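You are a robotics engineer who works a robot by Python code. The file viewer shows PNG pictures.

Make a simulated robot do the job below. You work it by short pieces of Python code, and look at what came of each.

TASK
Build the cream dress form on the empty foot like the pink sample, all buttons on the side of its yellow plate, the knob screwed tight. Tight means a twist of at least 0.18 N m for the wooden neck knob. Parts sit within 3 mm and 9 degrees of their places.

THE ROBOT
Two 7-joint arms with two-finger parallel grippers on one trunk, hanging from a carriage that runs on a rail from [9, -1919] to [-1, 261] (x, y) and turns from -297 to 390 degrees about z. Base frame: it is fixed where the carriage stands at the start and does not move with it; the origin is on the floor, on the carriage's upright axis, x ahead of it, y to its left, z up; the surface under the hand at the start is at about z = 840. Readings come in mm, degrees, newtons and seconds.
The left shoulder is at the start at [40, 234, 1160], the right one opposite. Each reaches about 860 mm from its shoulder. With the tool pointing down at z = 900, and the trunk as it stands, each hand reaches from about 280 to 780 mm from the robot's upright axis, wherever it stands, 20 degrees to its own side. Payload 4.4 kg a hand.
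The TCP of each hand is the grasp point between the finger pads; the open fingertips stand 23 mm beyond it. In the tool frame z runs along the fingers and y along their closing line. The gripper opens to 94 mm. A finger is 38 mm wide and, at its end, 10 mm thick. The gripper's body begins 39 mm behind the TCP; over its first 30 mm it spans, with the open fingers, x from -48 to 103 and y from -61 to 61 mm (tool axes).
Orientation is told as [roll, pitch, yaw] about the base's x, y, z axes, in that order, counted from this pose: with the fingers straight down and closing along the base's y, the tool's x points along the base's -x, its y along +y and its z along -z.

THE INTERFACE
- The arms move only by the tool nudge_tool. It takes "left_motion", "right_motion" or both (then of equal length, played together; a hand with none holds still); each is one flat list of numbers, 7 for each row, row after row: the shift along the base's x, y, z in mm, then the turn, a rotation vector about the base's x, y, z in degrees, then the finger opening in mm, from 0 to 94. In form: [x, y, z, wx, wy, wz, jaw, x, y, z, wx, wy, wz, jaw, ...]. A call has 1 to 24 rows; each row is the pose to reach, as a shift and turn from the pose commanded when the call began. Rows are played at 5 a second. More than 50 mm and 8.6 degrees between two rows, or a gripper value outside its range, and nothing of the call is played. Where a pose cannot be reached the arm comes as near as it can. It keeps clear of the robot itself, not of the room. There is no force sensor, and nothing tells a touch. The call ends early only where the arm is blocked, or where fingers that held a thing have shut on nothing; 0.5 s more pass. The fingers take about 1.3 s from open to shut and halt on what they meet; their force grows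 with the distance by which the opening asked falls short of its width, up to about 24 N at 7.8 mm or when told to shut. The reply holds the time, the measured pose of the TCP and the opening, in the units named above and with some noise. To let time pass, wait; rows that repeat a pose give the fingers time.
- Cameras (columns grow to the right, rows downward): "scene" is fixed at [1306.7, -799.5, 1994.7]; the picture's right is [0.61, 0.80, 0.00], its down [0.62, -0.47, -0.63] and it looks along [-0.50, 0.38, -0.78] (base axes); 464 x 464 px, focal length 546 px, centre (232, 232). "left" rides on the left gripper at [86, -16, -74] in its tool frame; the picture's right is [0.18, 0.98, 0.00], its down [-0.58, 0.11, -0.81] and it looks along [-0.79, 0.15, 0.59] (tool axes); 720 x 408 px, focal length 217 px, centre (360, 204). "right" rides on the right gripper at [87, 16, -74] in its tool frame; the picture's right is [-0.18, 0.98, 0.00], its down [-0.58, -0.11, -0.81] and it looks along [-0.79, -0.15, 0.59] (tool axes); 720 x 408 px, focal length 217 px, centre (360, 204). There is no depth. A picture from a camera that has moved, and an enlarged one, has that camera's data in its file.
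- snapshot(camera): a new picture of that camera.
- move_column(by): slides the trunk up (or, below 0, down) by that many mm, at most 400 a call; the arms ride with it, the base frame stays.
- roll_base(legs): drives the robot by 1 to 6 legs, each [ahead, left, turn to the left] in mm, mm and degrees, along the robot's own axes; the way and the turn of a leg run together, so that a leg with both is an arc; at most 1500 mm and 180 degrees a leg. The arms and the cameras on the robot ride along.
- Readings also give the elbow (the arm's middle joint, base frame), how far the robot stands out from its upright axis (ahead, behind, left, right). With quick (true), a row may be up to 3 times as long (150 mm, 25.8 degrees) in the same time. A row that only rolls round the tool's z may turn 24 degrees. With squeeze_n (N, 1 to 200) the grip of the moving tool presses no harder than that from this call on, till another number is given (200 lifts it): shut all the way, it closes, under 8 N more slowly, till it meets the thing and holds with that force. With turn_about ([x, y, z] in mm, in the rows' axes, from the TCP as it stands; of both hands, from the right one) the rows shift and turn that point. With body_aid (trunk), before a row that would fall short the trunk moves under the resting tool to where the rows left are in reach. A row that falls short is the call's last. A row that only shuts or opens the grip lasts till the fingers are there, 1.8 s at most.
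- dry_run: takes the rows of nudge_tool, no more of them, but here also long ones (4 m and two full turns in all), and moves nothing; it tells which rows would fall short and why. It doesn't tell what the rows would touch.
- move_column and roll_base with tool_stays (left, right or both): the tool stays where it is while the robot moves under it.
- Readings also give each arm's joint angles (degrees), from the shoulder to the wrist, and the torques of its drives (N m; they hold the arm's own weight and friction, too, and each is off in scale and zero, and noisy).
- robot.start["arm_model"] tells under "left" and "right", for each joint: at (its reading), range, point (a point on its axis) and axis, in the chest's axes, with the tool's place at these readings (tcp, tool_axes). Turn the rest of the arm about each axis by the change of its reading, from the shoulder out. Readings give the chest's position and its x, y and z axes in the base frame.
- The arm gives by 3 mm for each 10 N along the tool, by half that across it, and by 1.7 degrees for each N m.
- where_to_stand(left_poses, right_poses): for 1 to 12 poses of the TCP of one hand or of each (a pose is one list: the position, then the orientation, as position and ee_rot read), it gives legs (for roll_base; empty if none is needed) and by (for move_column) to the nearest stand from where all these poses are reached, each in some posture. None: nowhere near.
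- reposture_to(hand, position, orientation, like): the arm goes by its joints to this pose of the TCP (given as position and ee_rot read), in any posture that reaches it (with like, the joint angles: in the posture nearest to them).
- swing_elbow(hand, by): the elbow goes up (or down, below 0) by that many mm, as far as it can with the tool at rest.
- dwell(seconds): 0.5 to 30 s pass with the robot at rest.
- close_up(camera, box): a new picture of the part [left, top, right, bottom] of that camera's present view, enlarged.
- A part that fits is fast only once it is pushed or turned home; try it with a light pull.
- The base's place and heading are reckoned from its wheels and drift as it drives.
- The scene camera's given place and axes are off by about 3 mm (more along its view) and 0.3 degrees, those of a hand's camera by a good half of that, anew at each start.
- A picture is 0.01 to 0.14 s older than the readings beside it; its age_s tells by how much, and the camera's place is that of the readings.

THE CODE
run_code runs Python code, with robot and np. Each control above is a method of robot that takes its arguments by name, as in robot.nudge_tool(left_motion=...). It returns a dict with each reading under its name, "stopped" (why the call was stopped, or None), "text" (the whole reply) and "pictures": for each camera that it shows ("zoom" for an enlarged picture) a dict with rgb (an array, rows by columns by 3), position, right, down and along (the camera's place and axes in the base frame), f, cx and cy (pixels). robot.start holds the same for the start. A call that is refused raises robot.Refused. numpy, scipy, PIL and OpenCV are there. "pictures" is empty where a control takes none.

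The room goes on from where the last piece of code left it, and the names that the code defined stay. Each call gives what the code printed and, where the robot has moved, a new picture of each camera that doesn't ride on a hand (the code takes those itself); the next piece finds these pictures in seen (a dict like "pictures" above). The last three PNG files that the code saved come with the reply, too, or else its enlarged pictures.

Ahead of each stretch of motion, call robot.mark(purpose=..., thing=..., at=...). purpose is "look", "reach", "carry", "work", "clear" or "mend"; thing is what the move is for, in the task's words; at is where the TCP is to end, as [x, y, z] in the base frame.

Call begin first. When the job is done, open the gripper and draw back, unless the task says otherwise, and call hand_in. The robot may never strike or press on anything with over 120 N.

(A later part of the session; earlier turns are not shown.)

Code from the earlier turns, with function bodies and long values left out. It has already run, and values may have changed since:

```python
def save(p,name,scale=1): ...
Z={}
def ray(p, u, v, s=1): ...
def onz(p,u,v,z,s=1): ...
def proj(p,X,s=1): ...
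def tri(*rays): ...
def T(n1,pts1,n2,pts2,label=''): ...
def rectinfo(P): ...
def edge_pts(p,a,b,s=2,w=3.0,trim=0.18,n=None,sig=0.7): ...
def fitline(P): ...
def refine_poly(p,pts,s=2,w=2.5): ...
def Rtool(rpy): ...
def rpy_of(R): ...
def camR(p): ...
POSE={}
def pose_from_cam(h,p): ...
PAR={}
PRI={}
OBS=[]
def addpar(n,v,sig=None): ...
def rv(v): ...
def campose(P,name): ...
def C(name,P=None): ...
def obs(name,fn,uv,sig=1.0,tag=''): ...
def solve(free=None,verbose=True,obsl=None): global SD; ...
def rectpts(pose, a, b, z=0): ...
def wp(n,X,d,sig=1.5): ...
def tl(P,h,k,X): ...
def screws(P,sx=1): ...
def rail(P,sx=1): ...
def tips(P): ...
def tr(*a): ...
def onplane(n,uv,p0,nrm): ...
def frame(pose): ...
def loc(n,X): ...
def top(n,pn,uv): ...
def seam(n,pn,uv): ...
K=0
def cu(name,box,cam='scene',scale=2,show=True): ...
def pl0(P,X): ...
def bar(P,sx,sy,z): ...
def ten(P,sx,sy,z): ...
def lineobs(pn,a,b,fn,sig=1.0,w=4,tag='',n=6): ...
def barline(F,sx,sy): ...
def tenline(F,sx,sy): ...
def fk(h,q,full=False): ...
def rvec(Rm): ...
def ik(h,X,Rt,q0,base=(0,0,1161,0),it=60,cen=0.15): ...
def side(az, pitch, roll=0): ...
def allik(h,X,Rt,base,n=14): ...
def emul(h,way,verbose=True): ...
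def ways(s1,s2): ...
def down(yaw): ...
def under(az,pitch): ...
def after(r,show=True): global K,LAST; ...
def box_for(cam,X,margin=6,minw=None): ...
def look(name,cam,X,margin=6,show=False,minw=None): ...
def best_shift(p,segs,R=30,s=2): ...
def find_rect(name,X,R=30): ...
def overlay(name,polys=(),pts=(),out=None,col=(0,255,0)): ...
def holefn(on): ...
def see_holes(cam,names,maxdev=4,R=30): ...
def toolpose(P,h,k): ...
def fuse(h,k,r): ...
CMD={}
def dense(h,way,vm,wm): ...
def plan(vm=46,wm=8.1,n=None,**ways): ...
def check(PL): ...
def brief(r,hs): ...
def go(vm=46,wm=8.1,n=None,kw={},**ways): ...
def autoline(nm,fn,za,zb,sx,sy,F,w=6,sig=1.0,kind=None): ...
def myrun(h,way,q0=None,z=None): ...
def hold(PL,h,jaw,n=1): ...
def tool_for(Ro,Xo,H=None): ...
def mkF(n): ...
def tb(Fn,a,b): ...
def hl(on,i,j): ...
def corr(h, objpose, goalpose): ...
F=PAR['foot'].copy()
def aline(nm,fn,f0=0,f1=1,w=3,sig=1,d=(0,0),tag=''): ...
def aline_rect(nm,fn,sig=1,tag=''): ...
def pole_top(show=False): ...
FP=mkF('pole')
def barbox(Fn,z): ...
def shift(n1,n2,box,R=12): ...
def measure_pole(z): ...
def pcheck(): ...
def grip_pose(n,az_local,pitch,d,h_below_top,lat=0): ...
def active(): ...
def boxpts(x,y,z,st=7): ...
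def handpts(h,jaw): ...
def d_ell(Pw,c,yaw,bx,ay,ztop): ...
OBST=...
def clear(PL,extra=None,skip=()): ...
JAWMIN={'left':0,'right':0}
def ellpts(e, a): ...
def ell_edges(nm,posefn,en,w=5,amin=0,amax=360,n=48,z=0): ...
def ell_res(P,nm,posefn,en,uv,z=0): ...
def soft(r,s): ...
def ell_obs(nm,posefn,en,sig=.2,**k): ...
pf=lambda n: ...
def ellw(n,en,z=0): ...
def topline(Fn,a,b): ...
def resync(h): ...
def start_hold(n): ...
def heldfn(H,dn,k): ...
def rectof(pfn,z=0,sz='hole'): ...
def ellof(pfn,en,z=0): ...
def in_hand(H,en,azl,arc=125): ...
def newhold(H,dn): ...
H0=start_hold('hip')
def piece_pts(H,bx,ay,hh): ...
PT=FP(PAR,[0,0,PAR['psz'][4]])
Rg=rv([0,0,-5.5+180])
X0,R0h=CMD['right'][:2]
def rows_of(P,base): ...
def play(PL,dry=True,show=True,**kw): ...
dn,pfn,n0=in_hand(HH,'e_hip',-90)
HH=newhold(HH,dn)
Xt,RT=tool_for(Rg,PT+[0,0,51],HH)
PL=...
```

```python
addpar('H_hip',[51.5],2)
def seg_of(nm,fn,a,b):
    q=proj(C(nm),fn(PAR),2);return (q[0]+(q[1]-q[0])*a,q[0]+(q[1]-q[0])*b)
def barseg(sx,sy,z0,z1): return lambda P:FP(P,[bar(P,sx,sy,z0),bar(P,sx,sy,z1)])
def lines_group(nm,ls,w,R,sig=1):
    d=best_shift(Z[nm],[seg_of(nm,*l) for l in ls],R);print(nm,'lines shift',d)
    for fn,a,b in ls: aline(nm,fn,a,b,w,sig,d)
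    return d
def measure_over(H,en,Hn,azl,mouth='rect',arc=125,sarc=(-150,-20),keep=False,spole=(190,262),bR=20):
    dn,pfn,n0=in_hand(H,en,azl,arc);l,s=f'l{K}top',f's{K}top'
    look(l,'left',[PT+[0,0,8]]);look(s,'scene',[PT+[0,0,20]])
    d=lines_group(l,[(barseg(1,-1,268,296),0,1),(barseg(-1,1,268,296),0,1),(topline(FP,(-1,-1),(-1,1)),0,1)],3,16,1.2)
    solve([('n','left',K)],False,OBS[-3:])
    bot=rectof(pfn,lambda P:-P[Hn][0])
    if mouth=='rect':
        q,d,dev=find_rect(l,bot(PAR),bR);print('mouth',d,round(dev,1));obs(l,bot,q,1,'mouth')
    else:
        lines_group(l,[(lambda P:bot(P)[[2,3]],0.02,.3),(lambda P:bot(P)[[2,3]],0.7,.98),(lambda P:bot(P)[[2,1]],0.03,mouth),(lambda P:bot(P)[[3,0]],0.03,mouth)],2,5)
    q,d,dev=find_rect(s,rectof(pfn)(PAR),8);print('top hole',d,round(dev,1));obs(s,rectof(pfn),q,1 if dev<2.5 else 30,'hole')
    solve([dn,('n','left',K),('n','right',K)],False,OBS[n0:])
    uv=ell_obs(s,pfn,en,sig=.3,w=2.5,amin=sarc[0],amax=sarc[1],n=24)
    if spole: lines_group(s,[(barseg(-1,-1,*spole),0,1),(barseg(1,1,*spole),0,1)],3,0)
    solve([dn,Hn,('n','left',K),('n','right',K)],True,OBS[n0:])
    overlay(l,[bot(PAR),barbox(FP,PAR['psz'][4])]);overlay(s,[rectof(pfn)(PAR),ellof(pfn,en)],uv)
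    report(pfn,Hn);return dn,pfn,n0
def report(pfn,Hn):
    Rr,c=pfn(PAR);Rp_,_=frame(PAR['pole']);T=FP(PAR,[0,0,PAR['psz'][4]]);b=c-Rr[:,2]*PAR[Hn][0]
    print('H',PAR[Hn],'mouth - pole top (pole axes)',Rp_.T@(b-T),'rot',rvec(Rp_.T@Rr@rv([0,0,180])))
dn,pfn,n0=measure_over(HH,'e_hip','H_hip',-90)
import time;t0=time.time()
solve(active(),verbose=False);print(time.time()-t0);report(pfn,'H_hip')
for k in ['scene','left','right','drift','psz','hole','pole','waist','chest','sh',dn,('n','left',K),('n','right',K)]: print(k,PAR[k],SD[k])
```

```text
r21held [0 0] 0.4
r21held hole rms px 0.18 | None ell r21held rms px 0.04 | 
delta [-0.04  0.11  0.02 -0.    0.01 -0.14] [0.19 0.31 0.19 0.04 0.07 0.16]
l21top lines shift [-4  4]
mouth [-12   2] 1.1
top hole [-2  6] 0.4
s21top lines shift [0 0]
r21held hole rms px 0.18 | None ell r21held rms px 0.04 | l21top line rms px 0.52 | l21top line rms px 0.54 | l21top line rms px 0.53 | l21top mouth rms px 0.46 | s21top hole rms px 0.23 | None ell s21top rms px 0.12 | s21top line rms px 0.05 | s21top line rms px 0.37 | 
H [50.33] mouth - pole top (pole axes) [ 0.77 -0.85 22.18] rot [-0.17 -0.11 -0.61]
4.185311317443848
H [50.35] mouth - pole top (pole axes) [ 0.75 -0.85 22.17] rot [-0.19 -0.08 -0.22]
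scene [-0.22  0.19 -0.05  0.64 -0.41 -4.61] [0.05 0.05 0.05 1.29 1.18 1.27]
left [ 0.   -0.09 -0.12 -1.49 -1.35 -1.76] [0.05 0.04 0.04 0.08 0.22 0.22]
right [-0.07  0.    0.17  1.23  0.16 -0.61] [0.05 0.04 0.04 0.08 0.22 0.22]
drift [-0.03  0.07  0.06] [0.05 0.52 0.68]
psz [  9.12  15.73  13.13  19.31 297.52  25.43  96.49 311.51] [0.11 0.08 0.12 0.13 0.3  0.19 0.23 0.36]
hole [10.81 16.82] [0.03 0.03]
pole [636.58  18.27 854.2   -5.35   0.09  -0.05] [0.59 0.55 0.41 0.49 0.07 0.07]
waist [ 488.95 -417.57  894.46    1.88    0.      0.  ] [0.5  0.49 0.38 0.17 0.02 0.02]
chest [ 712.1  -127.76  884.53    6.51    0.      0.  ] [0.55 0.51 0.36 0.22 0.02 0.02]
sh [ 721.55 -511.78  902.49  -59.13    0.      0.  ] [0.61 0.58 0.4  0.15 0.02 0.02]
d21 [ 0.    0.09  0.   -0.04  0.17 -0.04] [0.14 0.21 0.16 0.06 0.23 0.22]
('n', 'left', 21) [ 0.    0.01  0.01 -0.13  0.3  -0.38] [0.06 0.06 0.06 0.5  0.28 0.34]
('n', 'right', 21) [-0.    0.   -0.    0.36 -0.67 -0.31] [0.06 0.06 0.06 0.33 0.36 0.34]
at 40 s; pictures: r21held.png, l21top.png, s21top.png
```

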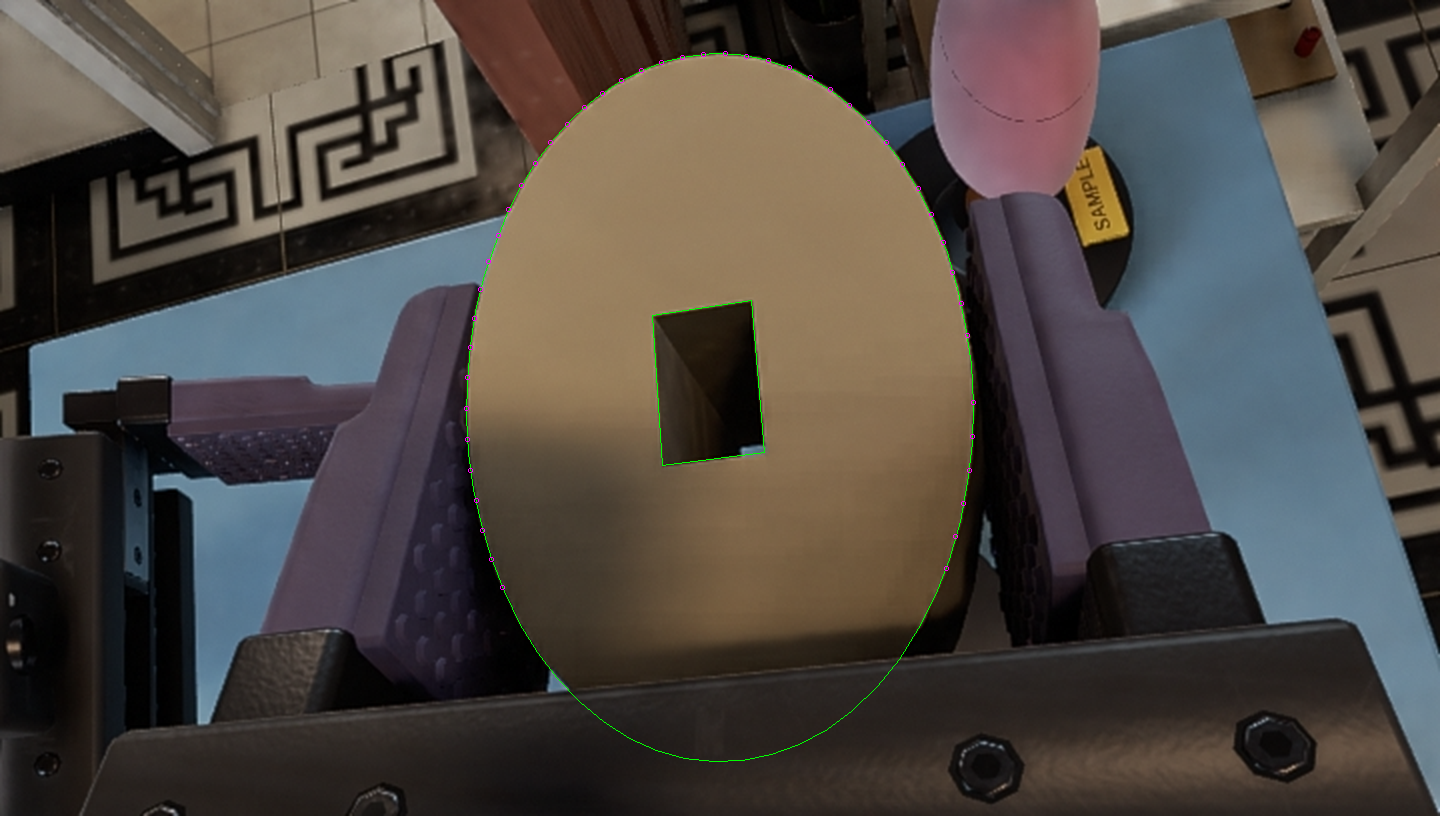

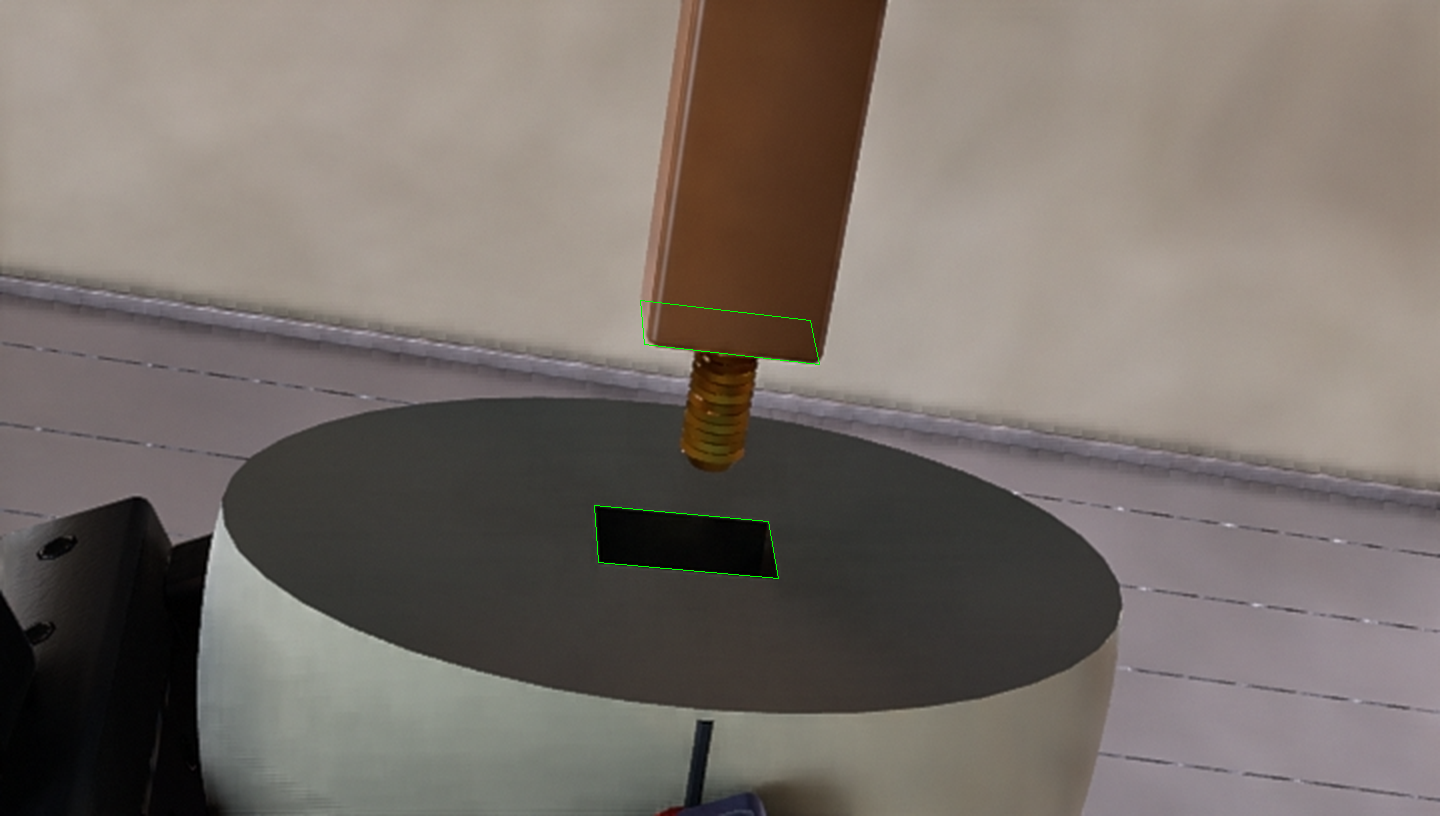

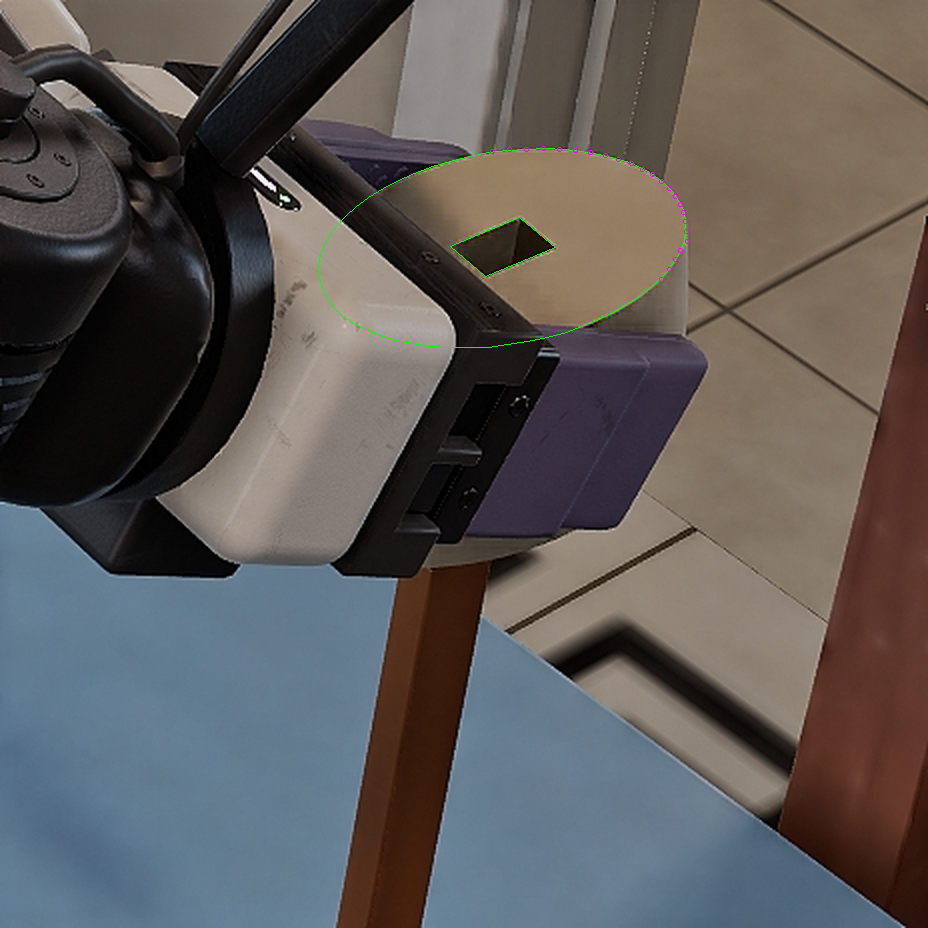

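```python
def aim(pfn,Hn):
    # tool command that puts the mouth on the bar's top, aligned
    Rr,c=pfn(PAR);b=c-Rr[:,2]*PAR[Hn][0];T=FP(PAR,[0,0,PAR['psz'][4]])
    dR=rv([0,0,-5.6+180])@Rr.T
    return T+dR@(CMD['right'][0]-b),dR@CMD['right'][1]
HH=newhold(HH,dn);PT=FP(PAR,[0,0,PAR['psz'][4]])
Xt,RT=aim(pfn,'H_hip')
r=play({'right':[(Xt+[0,0,z],RT,0) for z in [14,6,1.6]]})
PRI['H_hip']=(PAR['H_hip'].copy(),np.array([.15]))
dn,pfn,n0=measure_over(HH,'e_hip','H_hip',-90,mouth=.4,spole=(180,240))
save(Z[f'l{K}top'],'raw.png',2)
```

```text
K 22 t 40.5 right at [ 633.93   10.11 1186.44] err [-1.43 -0.67 -0.19] rot err [-0.12 -0.03 -0.18] jaw 57.9 
   q [99.7, 58.0, -124.1, 100.9, 5.7, 9.3, -99.1] tau [20.44, -2.31, 13.98, 0.12, 0.19, 0.16, -0.01] elbow [512.2, -404.6, 1400.3] chest z 1379.1
r22held [0 0] 0.5
r22held hole rms px 0.23 | None ell r22held rms px 0.04 | 
delta [-0.    0.15  0.06  0.02  0.01  0.03] [0.19 0.31 0.19 0.04 0.07 0.16]
l22top lines shift [-6 30]
l22top lines shift [  4 -10]
top hole [ 4 -2] 0.4
s22top lines shift [0 0]
r22held hole rms px 0.51 | None ell r22held rms px 0.05 | l22top line rms px 0.65 | l22top line rms px 0.33 | l22top line rms px 2.43 | l22top line rms px 1.96 | l22top line rms px 1.86 | l22top line rms px 0.7 | l22top line rms px 1.3 | s22top hole rms px 0.4 | None ell s22top rms px 0.18 | s22top line rms px 0.4 | s22top line rms px 0.4 | 
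H [50.99] mouth - pole top (pole axes) [-0.48  0.35  0.56] rot [-0.18 -0.73 -0.05]
at 41 s; pictures: scene, l22top.png, s22top.png, raw.png
```

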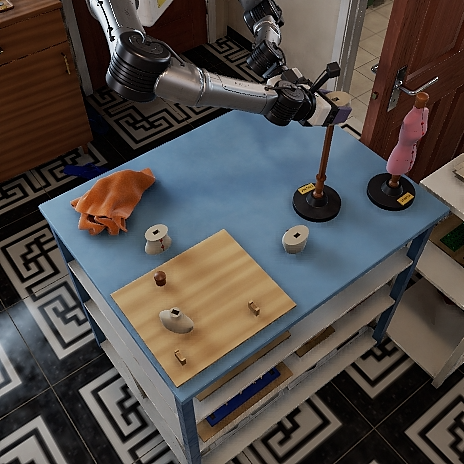

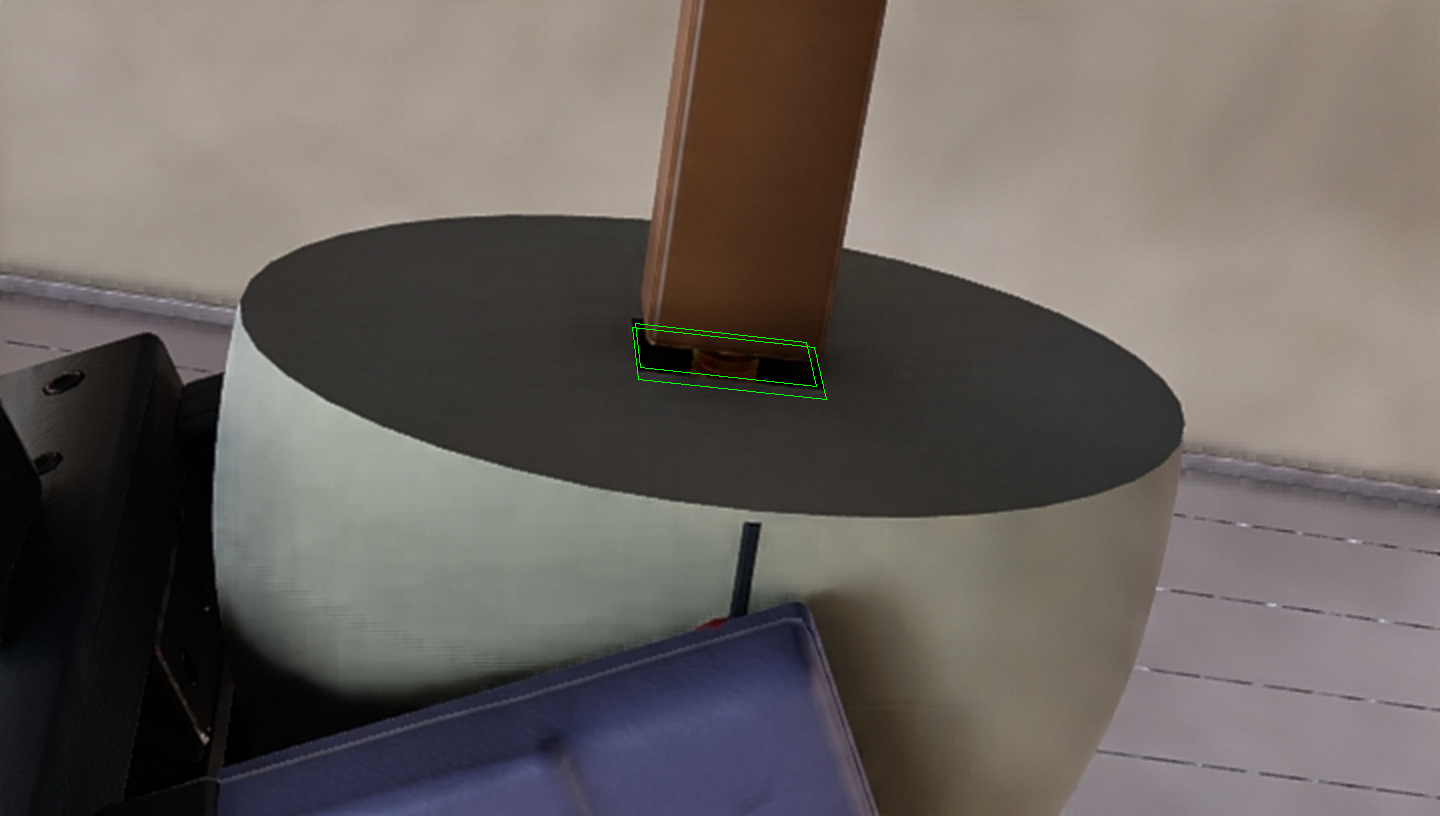

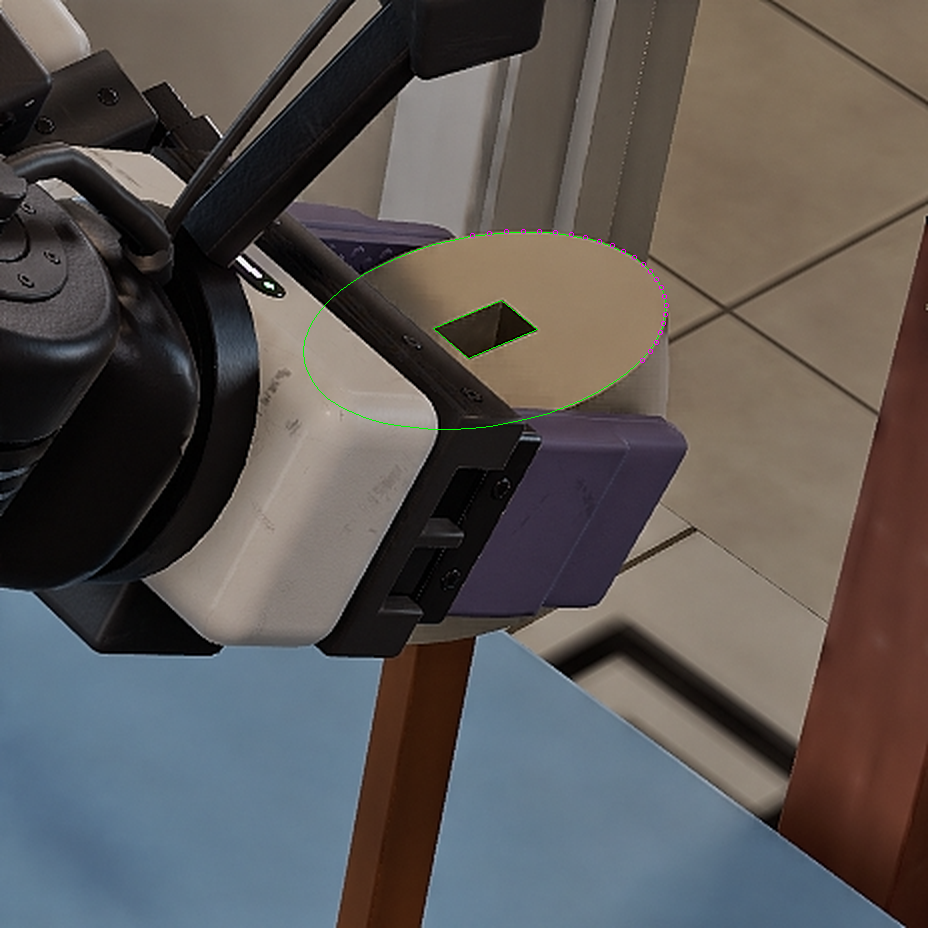

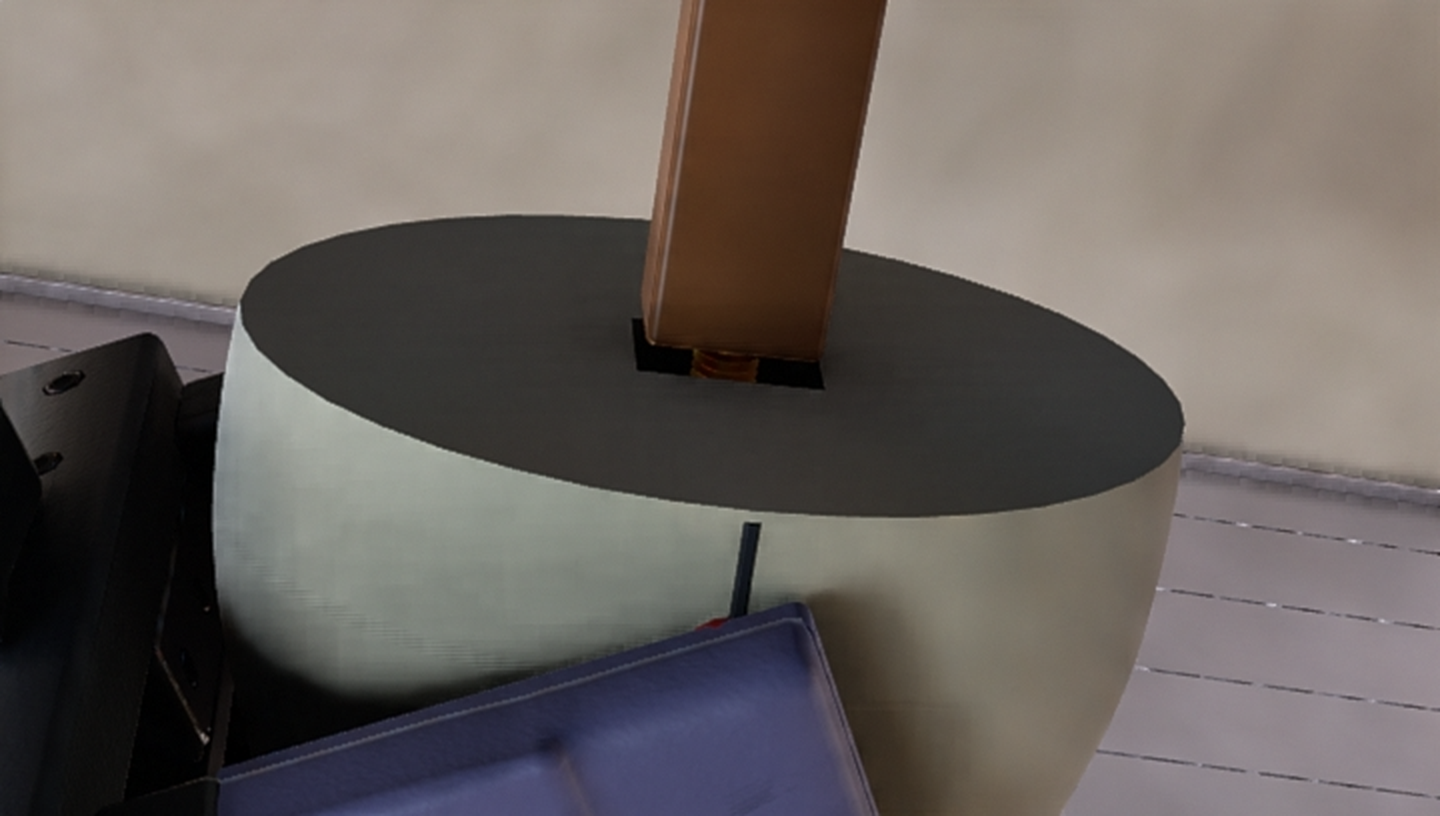

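```python
del OBS[n0:];PAR['H_hip']=PRI['H_hip'][0].copy()
def same_left(k0):
    Rt,t=POSE[('left',k0)];n=PAR[('n','left',k0)];POSE[('left',K)]=(rv(n[:3])@Rt,t+n[3:]);addpar(('n','left',K),np.zeros(6),[.05,.05,.05,.35,.35,.35])
def measure_near(H,en,Hn,azl,kl,arc=125,sarc=(-150,-20),spole=(180,240)):
    same_left(kl);PAR[('n','right',K)]=np.zeros(6)
    dn,pfn,n0=in_hand(H,en,azl,arc);l,s=f'l{K}top',f's{K}top'
    look(l,'left',[PT+[0,0,8]]);look(s,'scene',[PT+[0,0,20]])
    d=lines_group(l,[(barseg(1,-1,268,296),0,1),(barseg(-1,1,268,296),0,1),(topline(FP,(-1,-1),(-1,1)),0.03,.3),(topline(FP,(-1,-1),(-1,1)),.68,.97)],2.5,3,1.2)
    solve([('n','left',K)],False,OBS[-4:])
    q,d,dev=find_rect(s,rectof(pfn)(PAR),8);print('top hole',d,round(dev,1));obs(s,rectof(pfn),q,1 if dev<2.5 else 30,'hole')
    solve([dn,('n','left',K),('n','right',K)],False,OBS[n0:])
    bot=rectof(pfn,lambda P:-P[Hn][0])
    lines_group(l,[(lambda P:bot(P)[[2,3]],0.02,.28),(lambda P:bot(P)[[2,3]],0.7,.98),(lambda P:bot(P)[[2,1]],0.03,.95),(lambda P:bot(P)[[3,0]],0.03,.35)],2,5)
    solve([dn,('n','left',K),('n','right',K)],False,OBS[n0:])
    uv=ell_obs(s,pfn,en,sig=.3,w=2.5,amin=sarc[0],amax=sarc[1],n=24)
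    if spole: lines_group(s,[(barseg(-1,-1,*spole),0,1),(barseg(1,1,*spole),0,1)],3,0)
    solve([dn,Hn,('n','left',K),('n','right',K)],True,OBS[n0:])
    overlay(l,[bot(PAR),barbox(FP,PAR['psz'][4])]);overlay(s,[rectof(pfn)(PAR),ellof(pfn,en)],uv)
    report(pfn,Hn);return dn,pfn,n0
dn,pfn,n0=measure_near(HH,'e_hip','H_hip',-90,21)
print(aim(pfn,'H_hip')[0]-Xt)
```

```text
r22held [0 0] 0.5
r22held hole rms px 0.2 | None ell r22held rms px 0.04 | 
delta [-0.01  0.15  0.06  0.02  0.01  0.03] [0.19 0.31 0.19 0.04 0.07 0.15]
l22top lines shift [-2  2]
top hole [ 4 -2] 0.5
l22top lines shift [-8  4]
s22top lines shift [0 0]
r22held hole rms px 0.24 | None ell r22held rms px 0.04 | l22top line rms px 0.41 | l22top line rms px 2.02 | l22top line rms px 0.11 | l22top line rms px 0.41 | s22top hole rms px 0.23 | l22top line rms px 0.15 | l22top line rms px 0.2 | l22top line rms px 0.16 | l22top line rms px 0.24 | None ell s22top rms px 0.06 | s22top line rms px 0.4 | s22top line rms px 0.41 | 
H [50.24] mouth - pole top (pole axes) [-0.88 -0.    1.69] rot [-0.16  0.06 -0.33]
[ 0.87 -0.12 -0.1 ]
at 41 s; pictures: r22held.png, l22top.png, s22top.png
```

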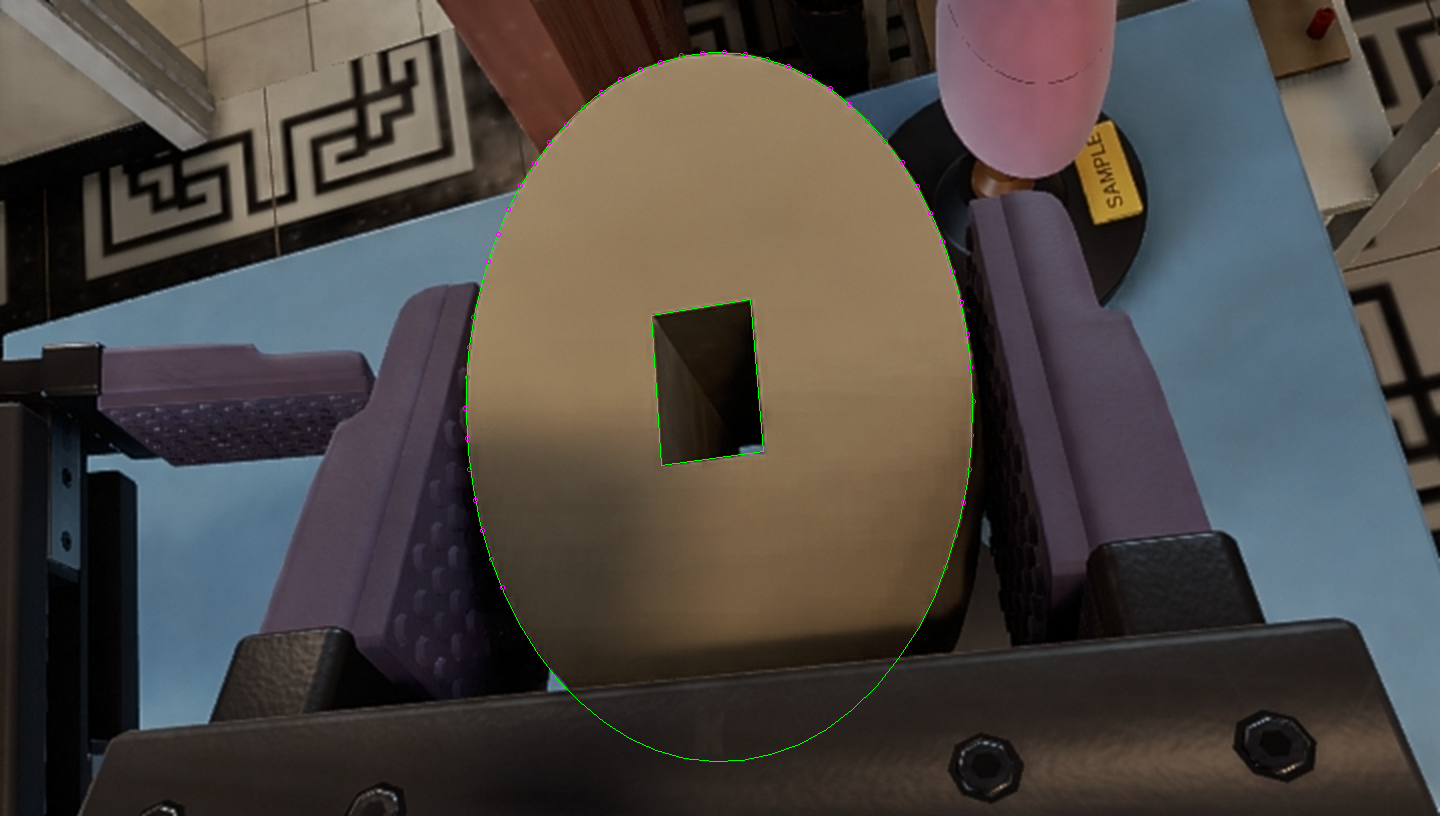

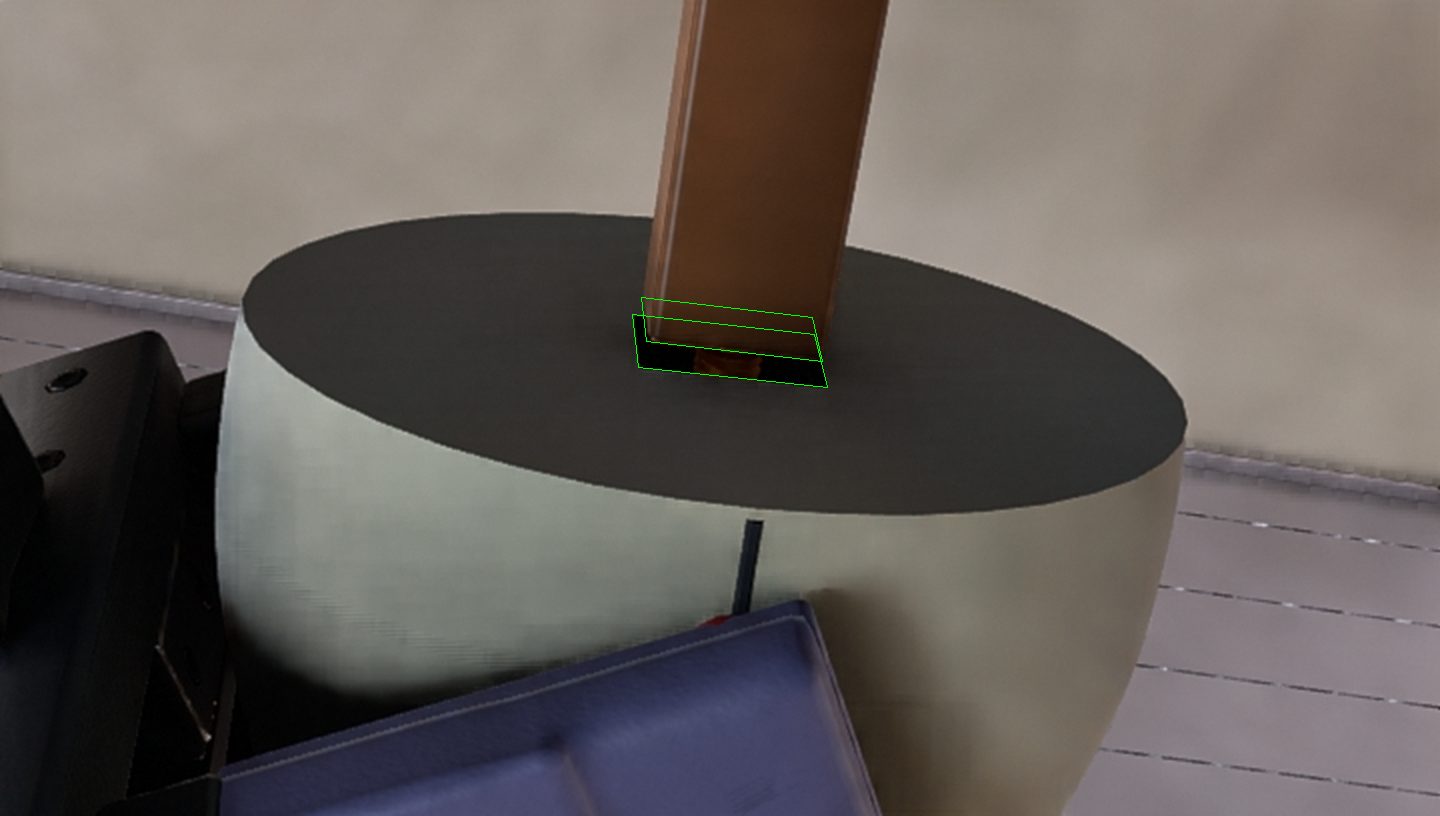

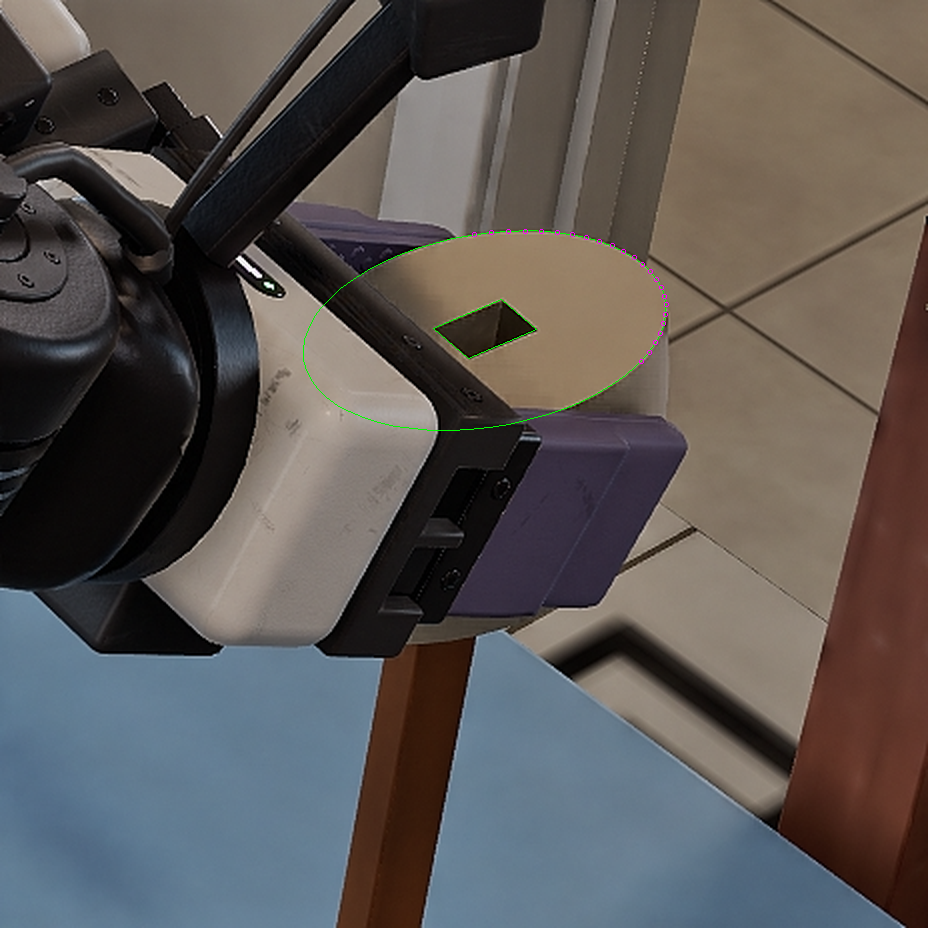

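```python
Xt,RT=aim(pfn,'H_hip');del OBS[n0:];PAR.pop(dn)
r=play({'right':[(Xt+[0,0,z],RT,0) for z in [1.2,0,-2.5]]})
same_left(22);look(f'l{K}top','left',[PT+[0,0,8]],show=True)
```

```text
K 23 t 41.6 right at [ 635.06    9.97 1182.55] err [-1.17 -0.69  0.11] rot err [-0.24  0.1  -0.16] jaw 57.9 
   q [98.6, 57.9, -123.3, 100.4, 5.6, 9.4, -99.5] tau [20.37, -2.74, 14.16, -0.33, 0.14, 0.28, -0.12] elbow [514.7, -406.3, 1399.5] chest z 1379.1
at 42 s; pictures: scene, l23top.png
```

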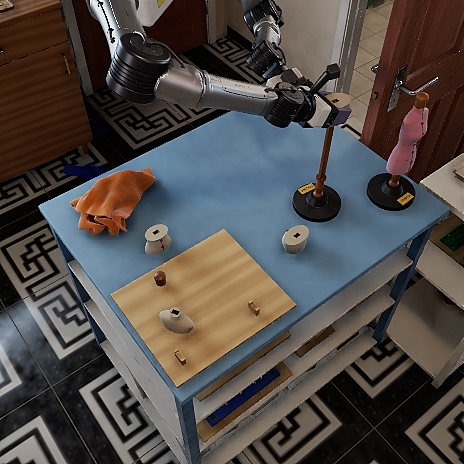

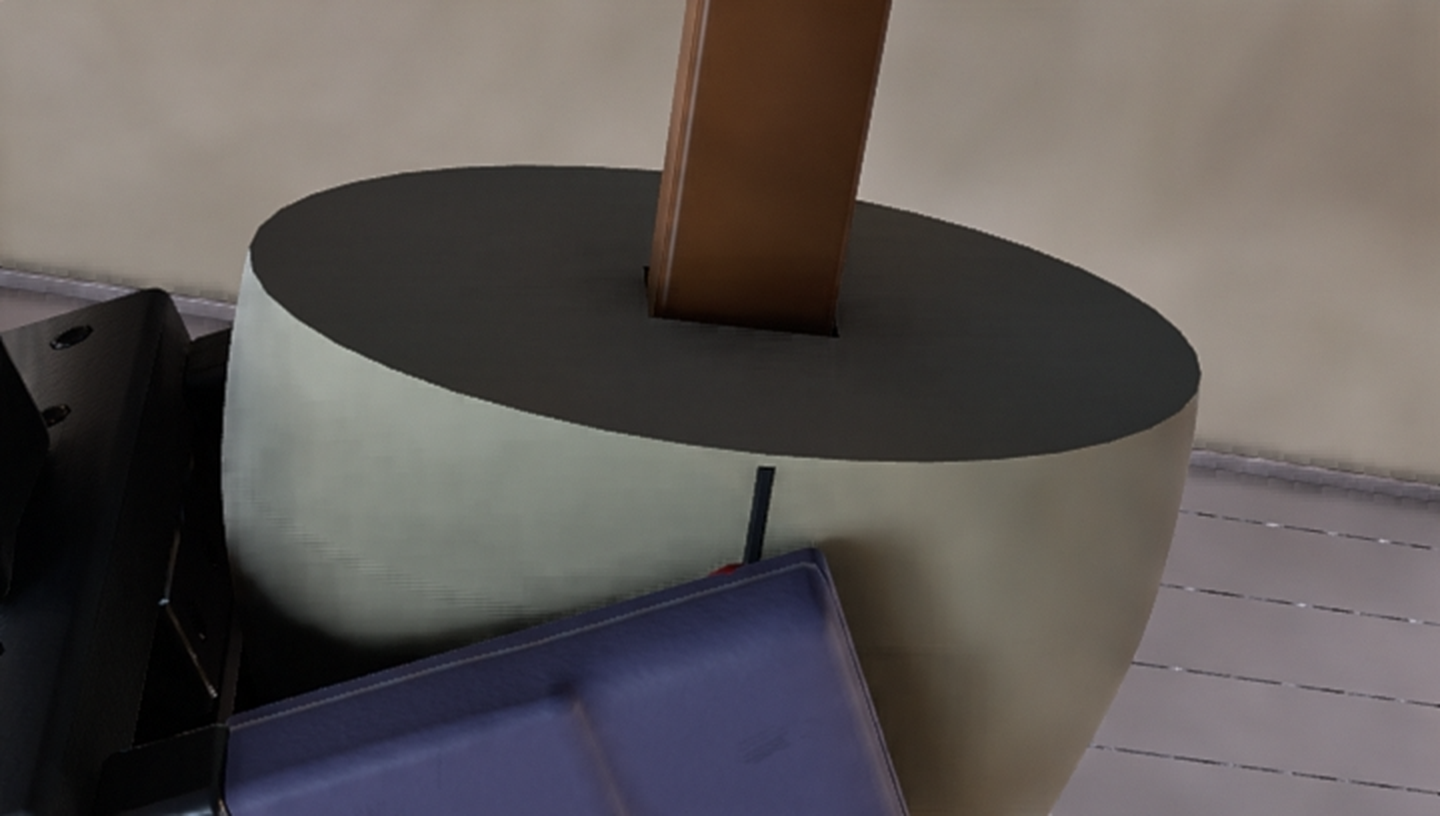

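```python
PL=plan(vm=16,right=[(Xt+[0,0,-200],RT,0)]);clear(PL,skip=['hip']);print(check(PL))
r=go(vm=16,right=[(Xt+[0,0,-80],RT,0)])
look(f's{K}','scene',[PT+[0,0,20],F[:3]-[0,0,60]],show=True);overlay(f's{K}',[barbox(FP,PAR['psz'][4]),rectpts(PAR['plate'],*PAR['plsz'])])
save(Z[f'right{K}'],'r.png',2)
```

```text
rows 14 clearances {('right', 'pole'): (12, 13), 'hands': (37, 3)}
every row is in reach
K 24 t 43.3 right at [ 635.11   10.91 1104.78] err [-1.12  0.25 -0.16] rot err [-0.21  0.01 -0.22] jaw 57.9 
   q [79.9, 56.9, -109.9, 94.3, 4.0, 10.2, -106.8] tau [20.14, 0.67, 13.0, 0.98, 0.2, 0.22, -0.02] elbow [511.3, -401.8, 1329.9] chest z 1379.1
at 43 s; pictures: scene, s24.png, r.png
```

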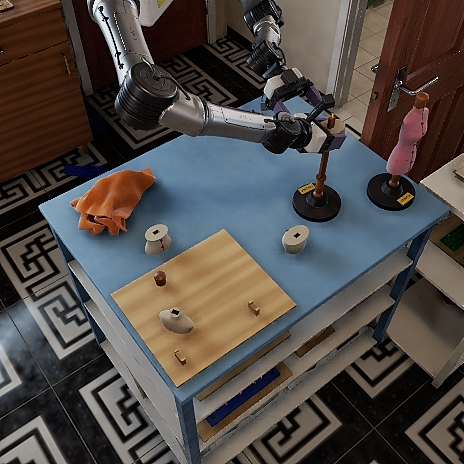

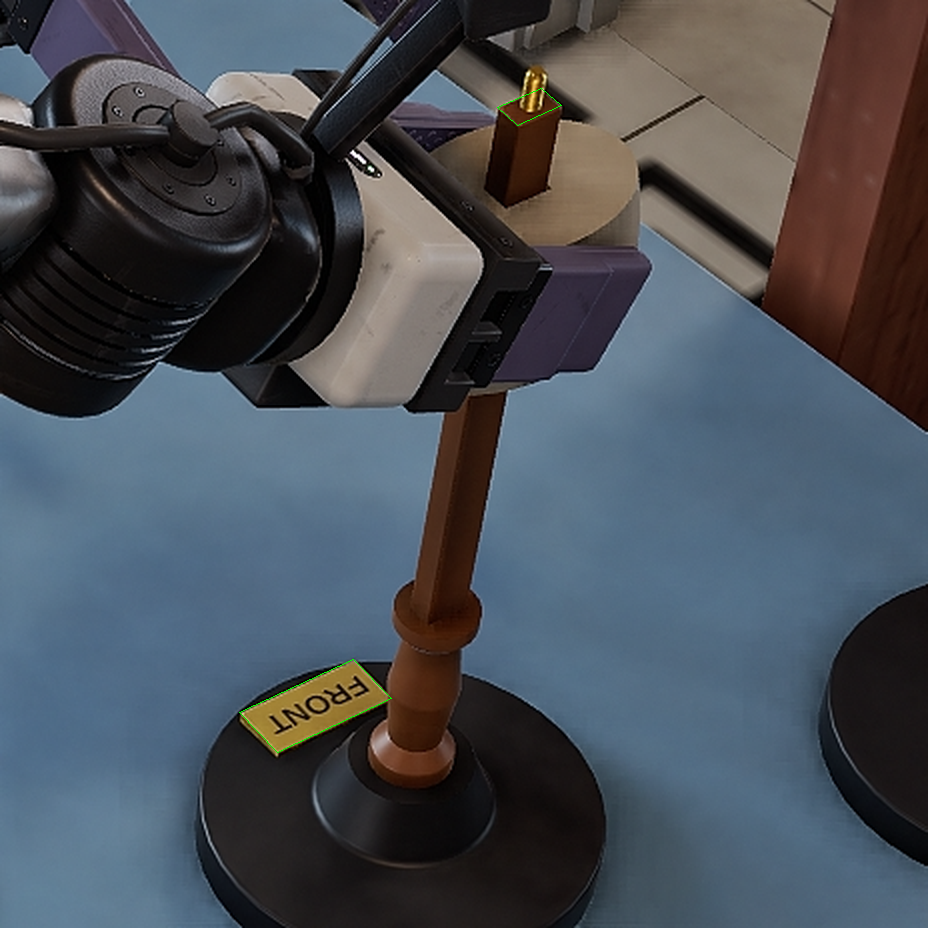

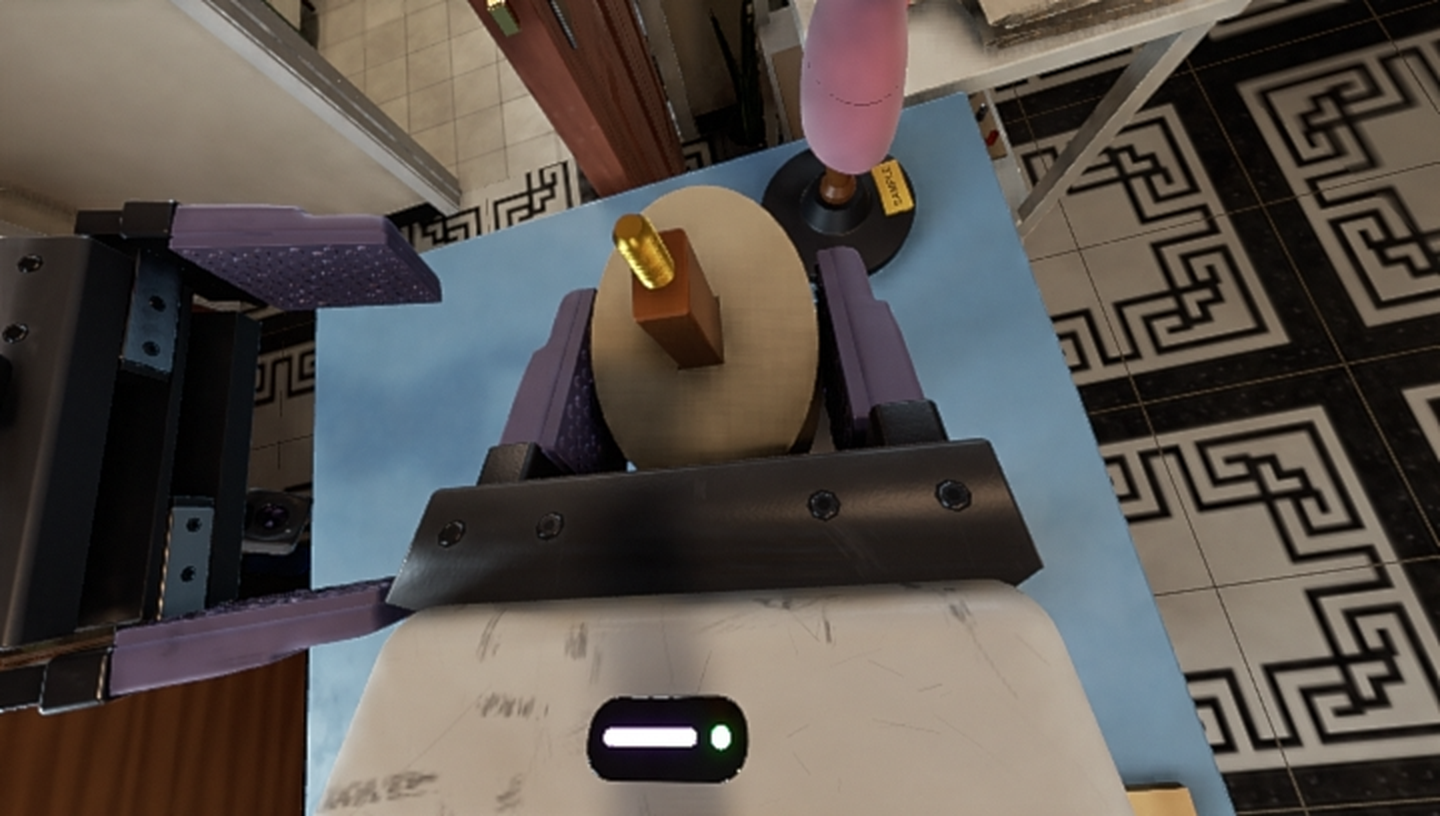

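```python
LB=PAR['psz'][4]-PAR['psz'][6];print(LB)
PL=plan(vm=24,right=[(Xt+[0,0,-LB+2],RT,0)]);PL['right'].append((Xt+[0,0,-LB-1],RT,0))
r=play(PL)
look(f's{K}','scene',[PT+[0,0,20],F[:3]-[0,0,60]],show=True);overlay(f's{K}',[barbox(FP,PAR['psz'][4]),rectpts(PAR['plate'],*PAR['plsz'])])
OBST['hip']=(F,-6,31,44,1001);JAWMIN['right']=0
addpar('e_waist',[24.3,22.7,31.9,0],[3,3,3,1]);ell_obs('Rpcs',pf('waist'),'e_waist');ell_obs('a',pf('waist'),'e_waist',sig=.3,w=3);solve(['e_waist'],True,OBS[-2:]);print(PAR['e_waist'])
Gw,RGw=grip_pose('waist',-90,25,6,11,0.3);Prew=Gw-RGw[:,2]*58+[0,0,12]
X0=CMD['right'][0].copy();dv=np.array([np.cos(np.radians(84.4)),np.sin(np.radians(84.4)),0])
PL=plan(vm=49,wm=8.5,right=[(X0-dv*65+[0,0,12],RT,94),([690,-150,1020],side(25,25)),([630,-280,1010],side(-35,25)),([520,-345,950],side(-78,25)),(Prew,RGw)])
clear(PL);print(check(PL));q=myrun('right',PL['right'])
```

```text
201.0247337451025
K 25 t 45.4 right at [634.33  10.16 982.61] err [-1.9 -0.5 -0.3] rot err [-0.2   0.05 -0.22] jaw 57.9 
   q [56.4, 49.7, -93.0, 78.8, 2.3, 16.1, -117.5] tau [20.38, 3.28, 12.33, 2.06, 0.25, 0.75, 0.02] elbow [491.4, -376.5, 1232.9] chest z 1379.1
None ell Rpcs rms px 0.04 | None ell a rms px 0.09 | 
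[23.6  23.44 32.04  0.94]
rows 24 clearances {('right', 'pole'): (7, 0), ('right', 'hip'): (-17, 0), ('right', 'waist'): (25, 22), ('right', 'cloth'): (16, 23)}
every row is in reach
   [ 634.  -76. 1001.] [  45.   62.  -80.   91.    2.   10. -119.] m 53 e 0 elb [ 457. -460. 1240.] wr [ 597. -219. 1069.]
   [ 666. -114. 1014.] [  23.   62.  -51.   98.   -1.  -13. -115.] m 46 e 0 elb [ 415. -488. 1203.] wr [ 573. -228. 1082.]
   [ 690. -147. 1020.] [  15.   57.  -39.  101.  -10.  -37. -104.] m 43 e 0 elb [ 395. -483. 1172.] wr [ 559. -213. 1088.]
   [ 678. -199. 1018.] [  9.  54. -33. 105. -16. -62. -94.] m 39 e 0 elb [ 375. -484. 1152.] wr [ 532. -204. 1087.]
   [ 648. -255. 1014.] [  5.  50. -28. 108. -20. -85. -87.] m 30 e 0 elb [ 354. -481. 1131.] wr [ 513. -199. 1082.]
   [ 607. -300. 1002.] [   1.   43.  -20.  107.  -24. -104.  -83.] m 11 e 0 elb [ 323. -462. 1096.] wr [ 507. -192. 1070.]
   [ 540. -336.  963.] [  -6.   27.   -7.  103.  -37. -115.  -81.] m 0 e 0 elb [ 252. -417. 1043.] wr [ 493. -196. 1032.]
   [ 487. -359.  920.] [  -8.    9.   11.   98.  -53. -111.  -82.] m 4 e 0 elb [ 182. -339. 1009.] wr [ 483. -212.  988.]
at 45 s; pictures: scene, s25.png
```

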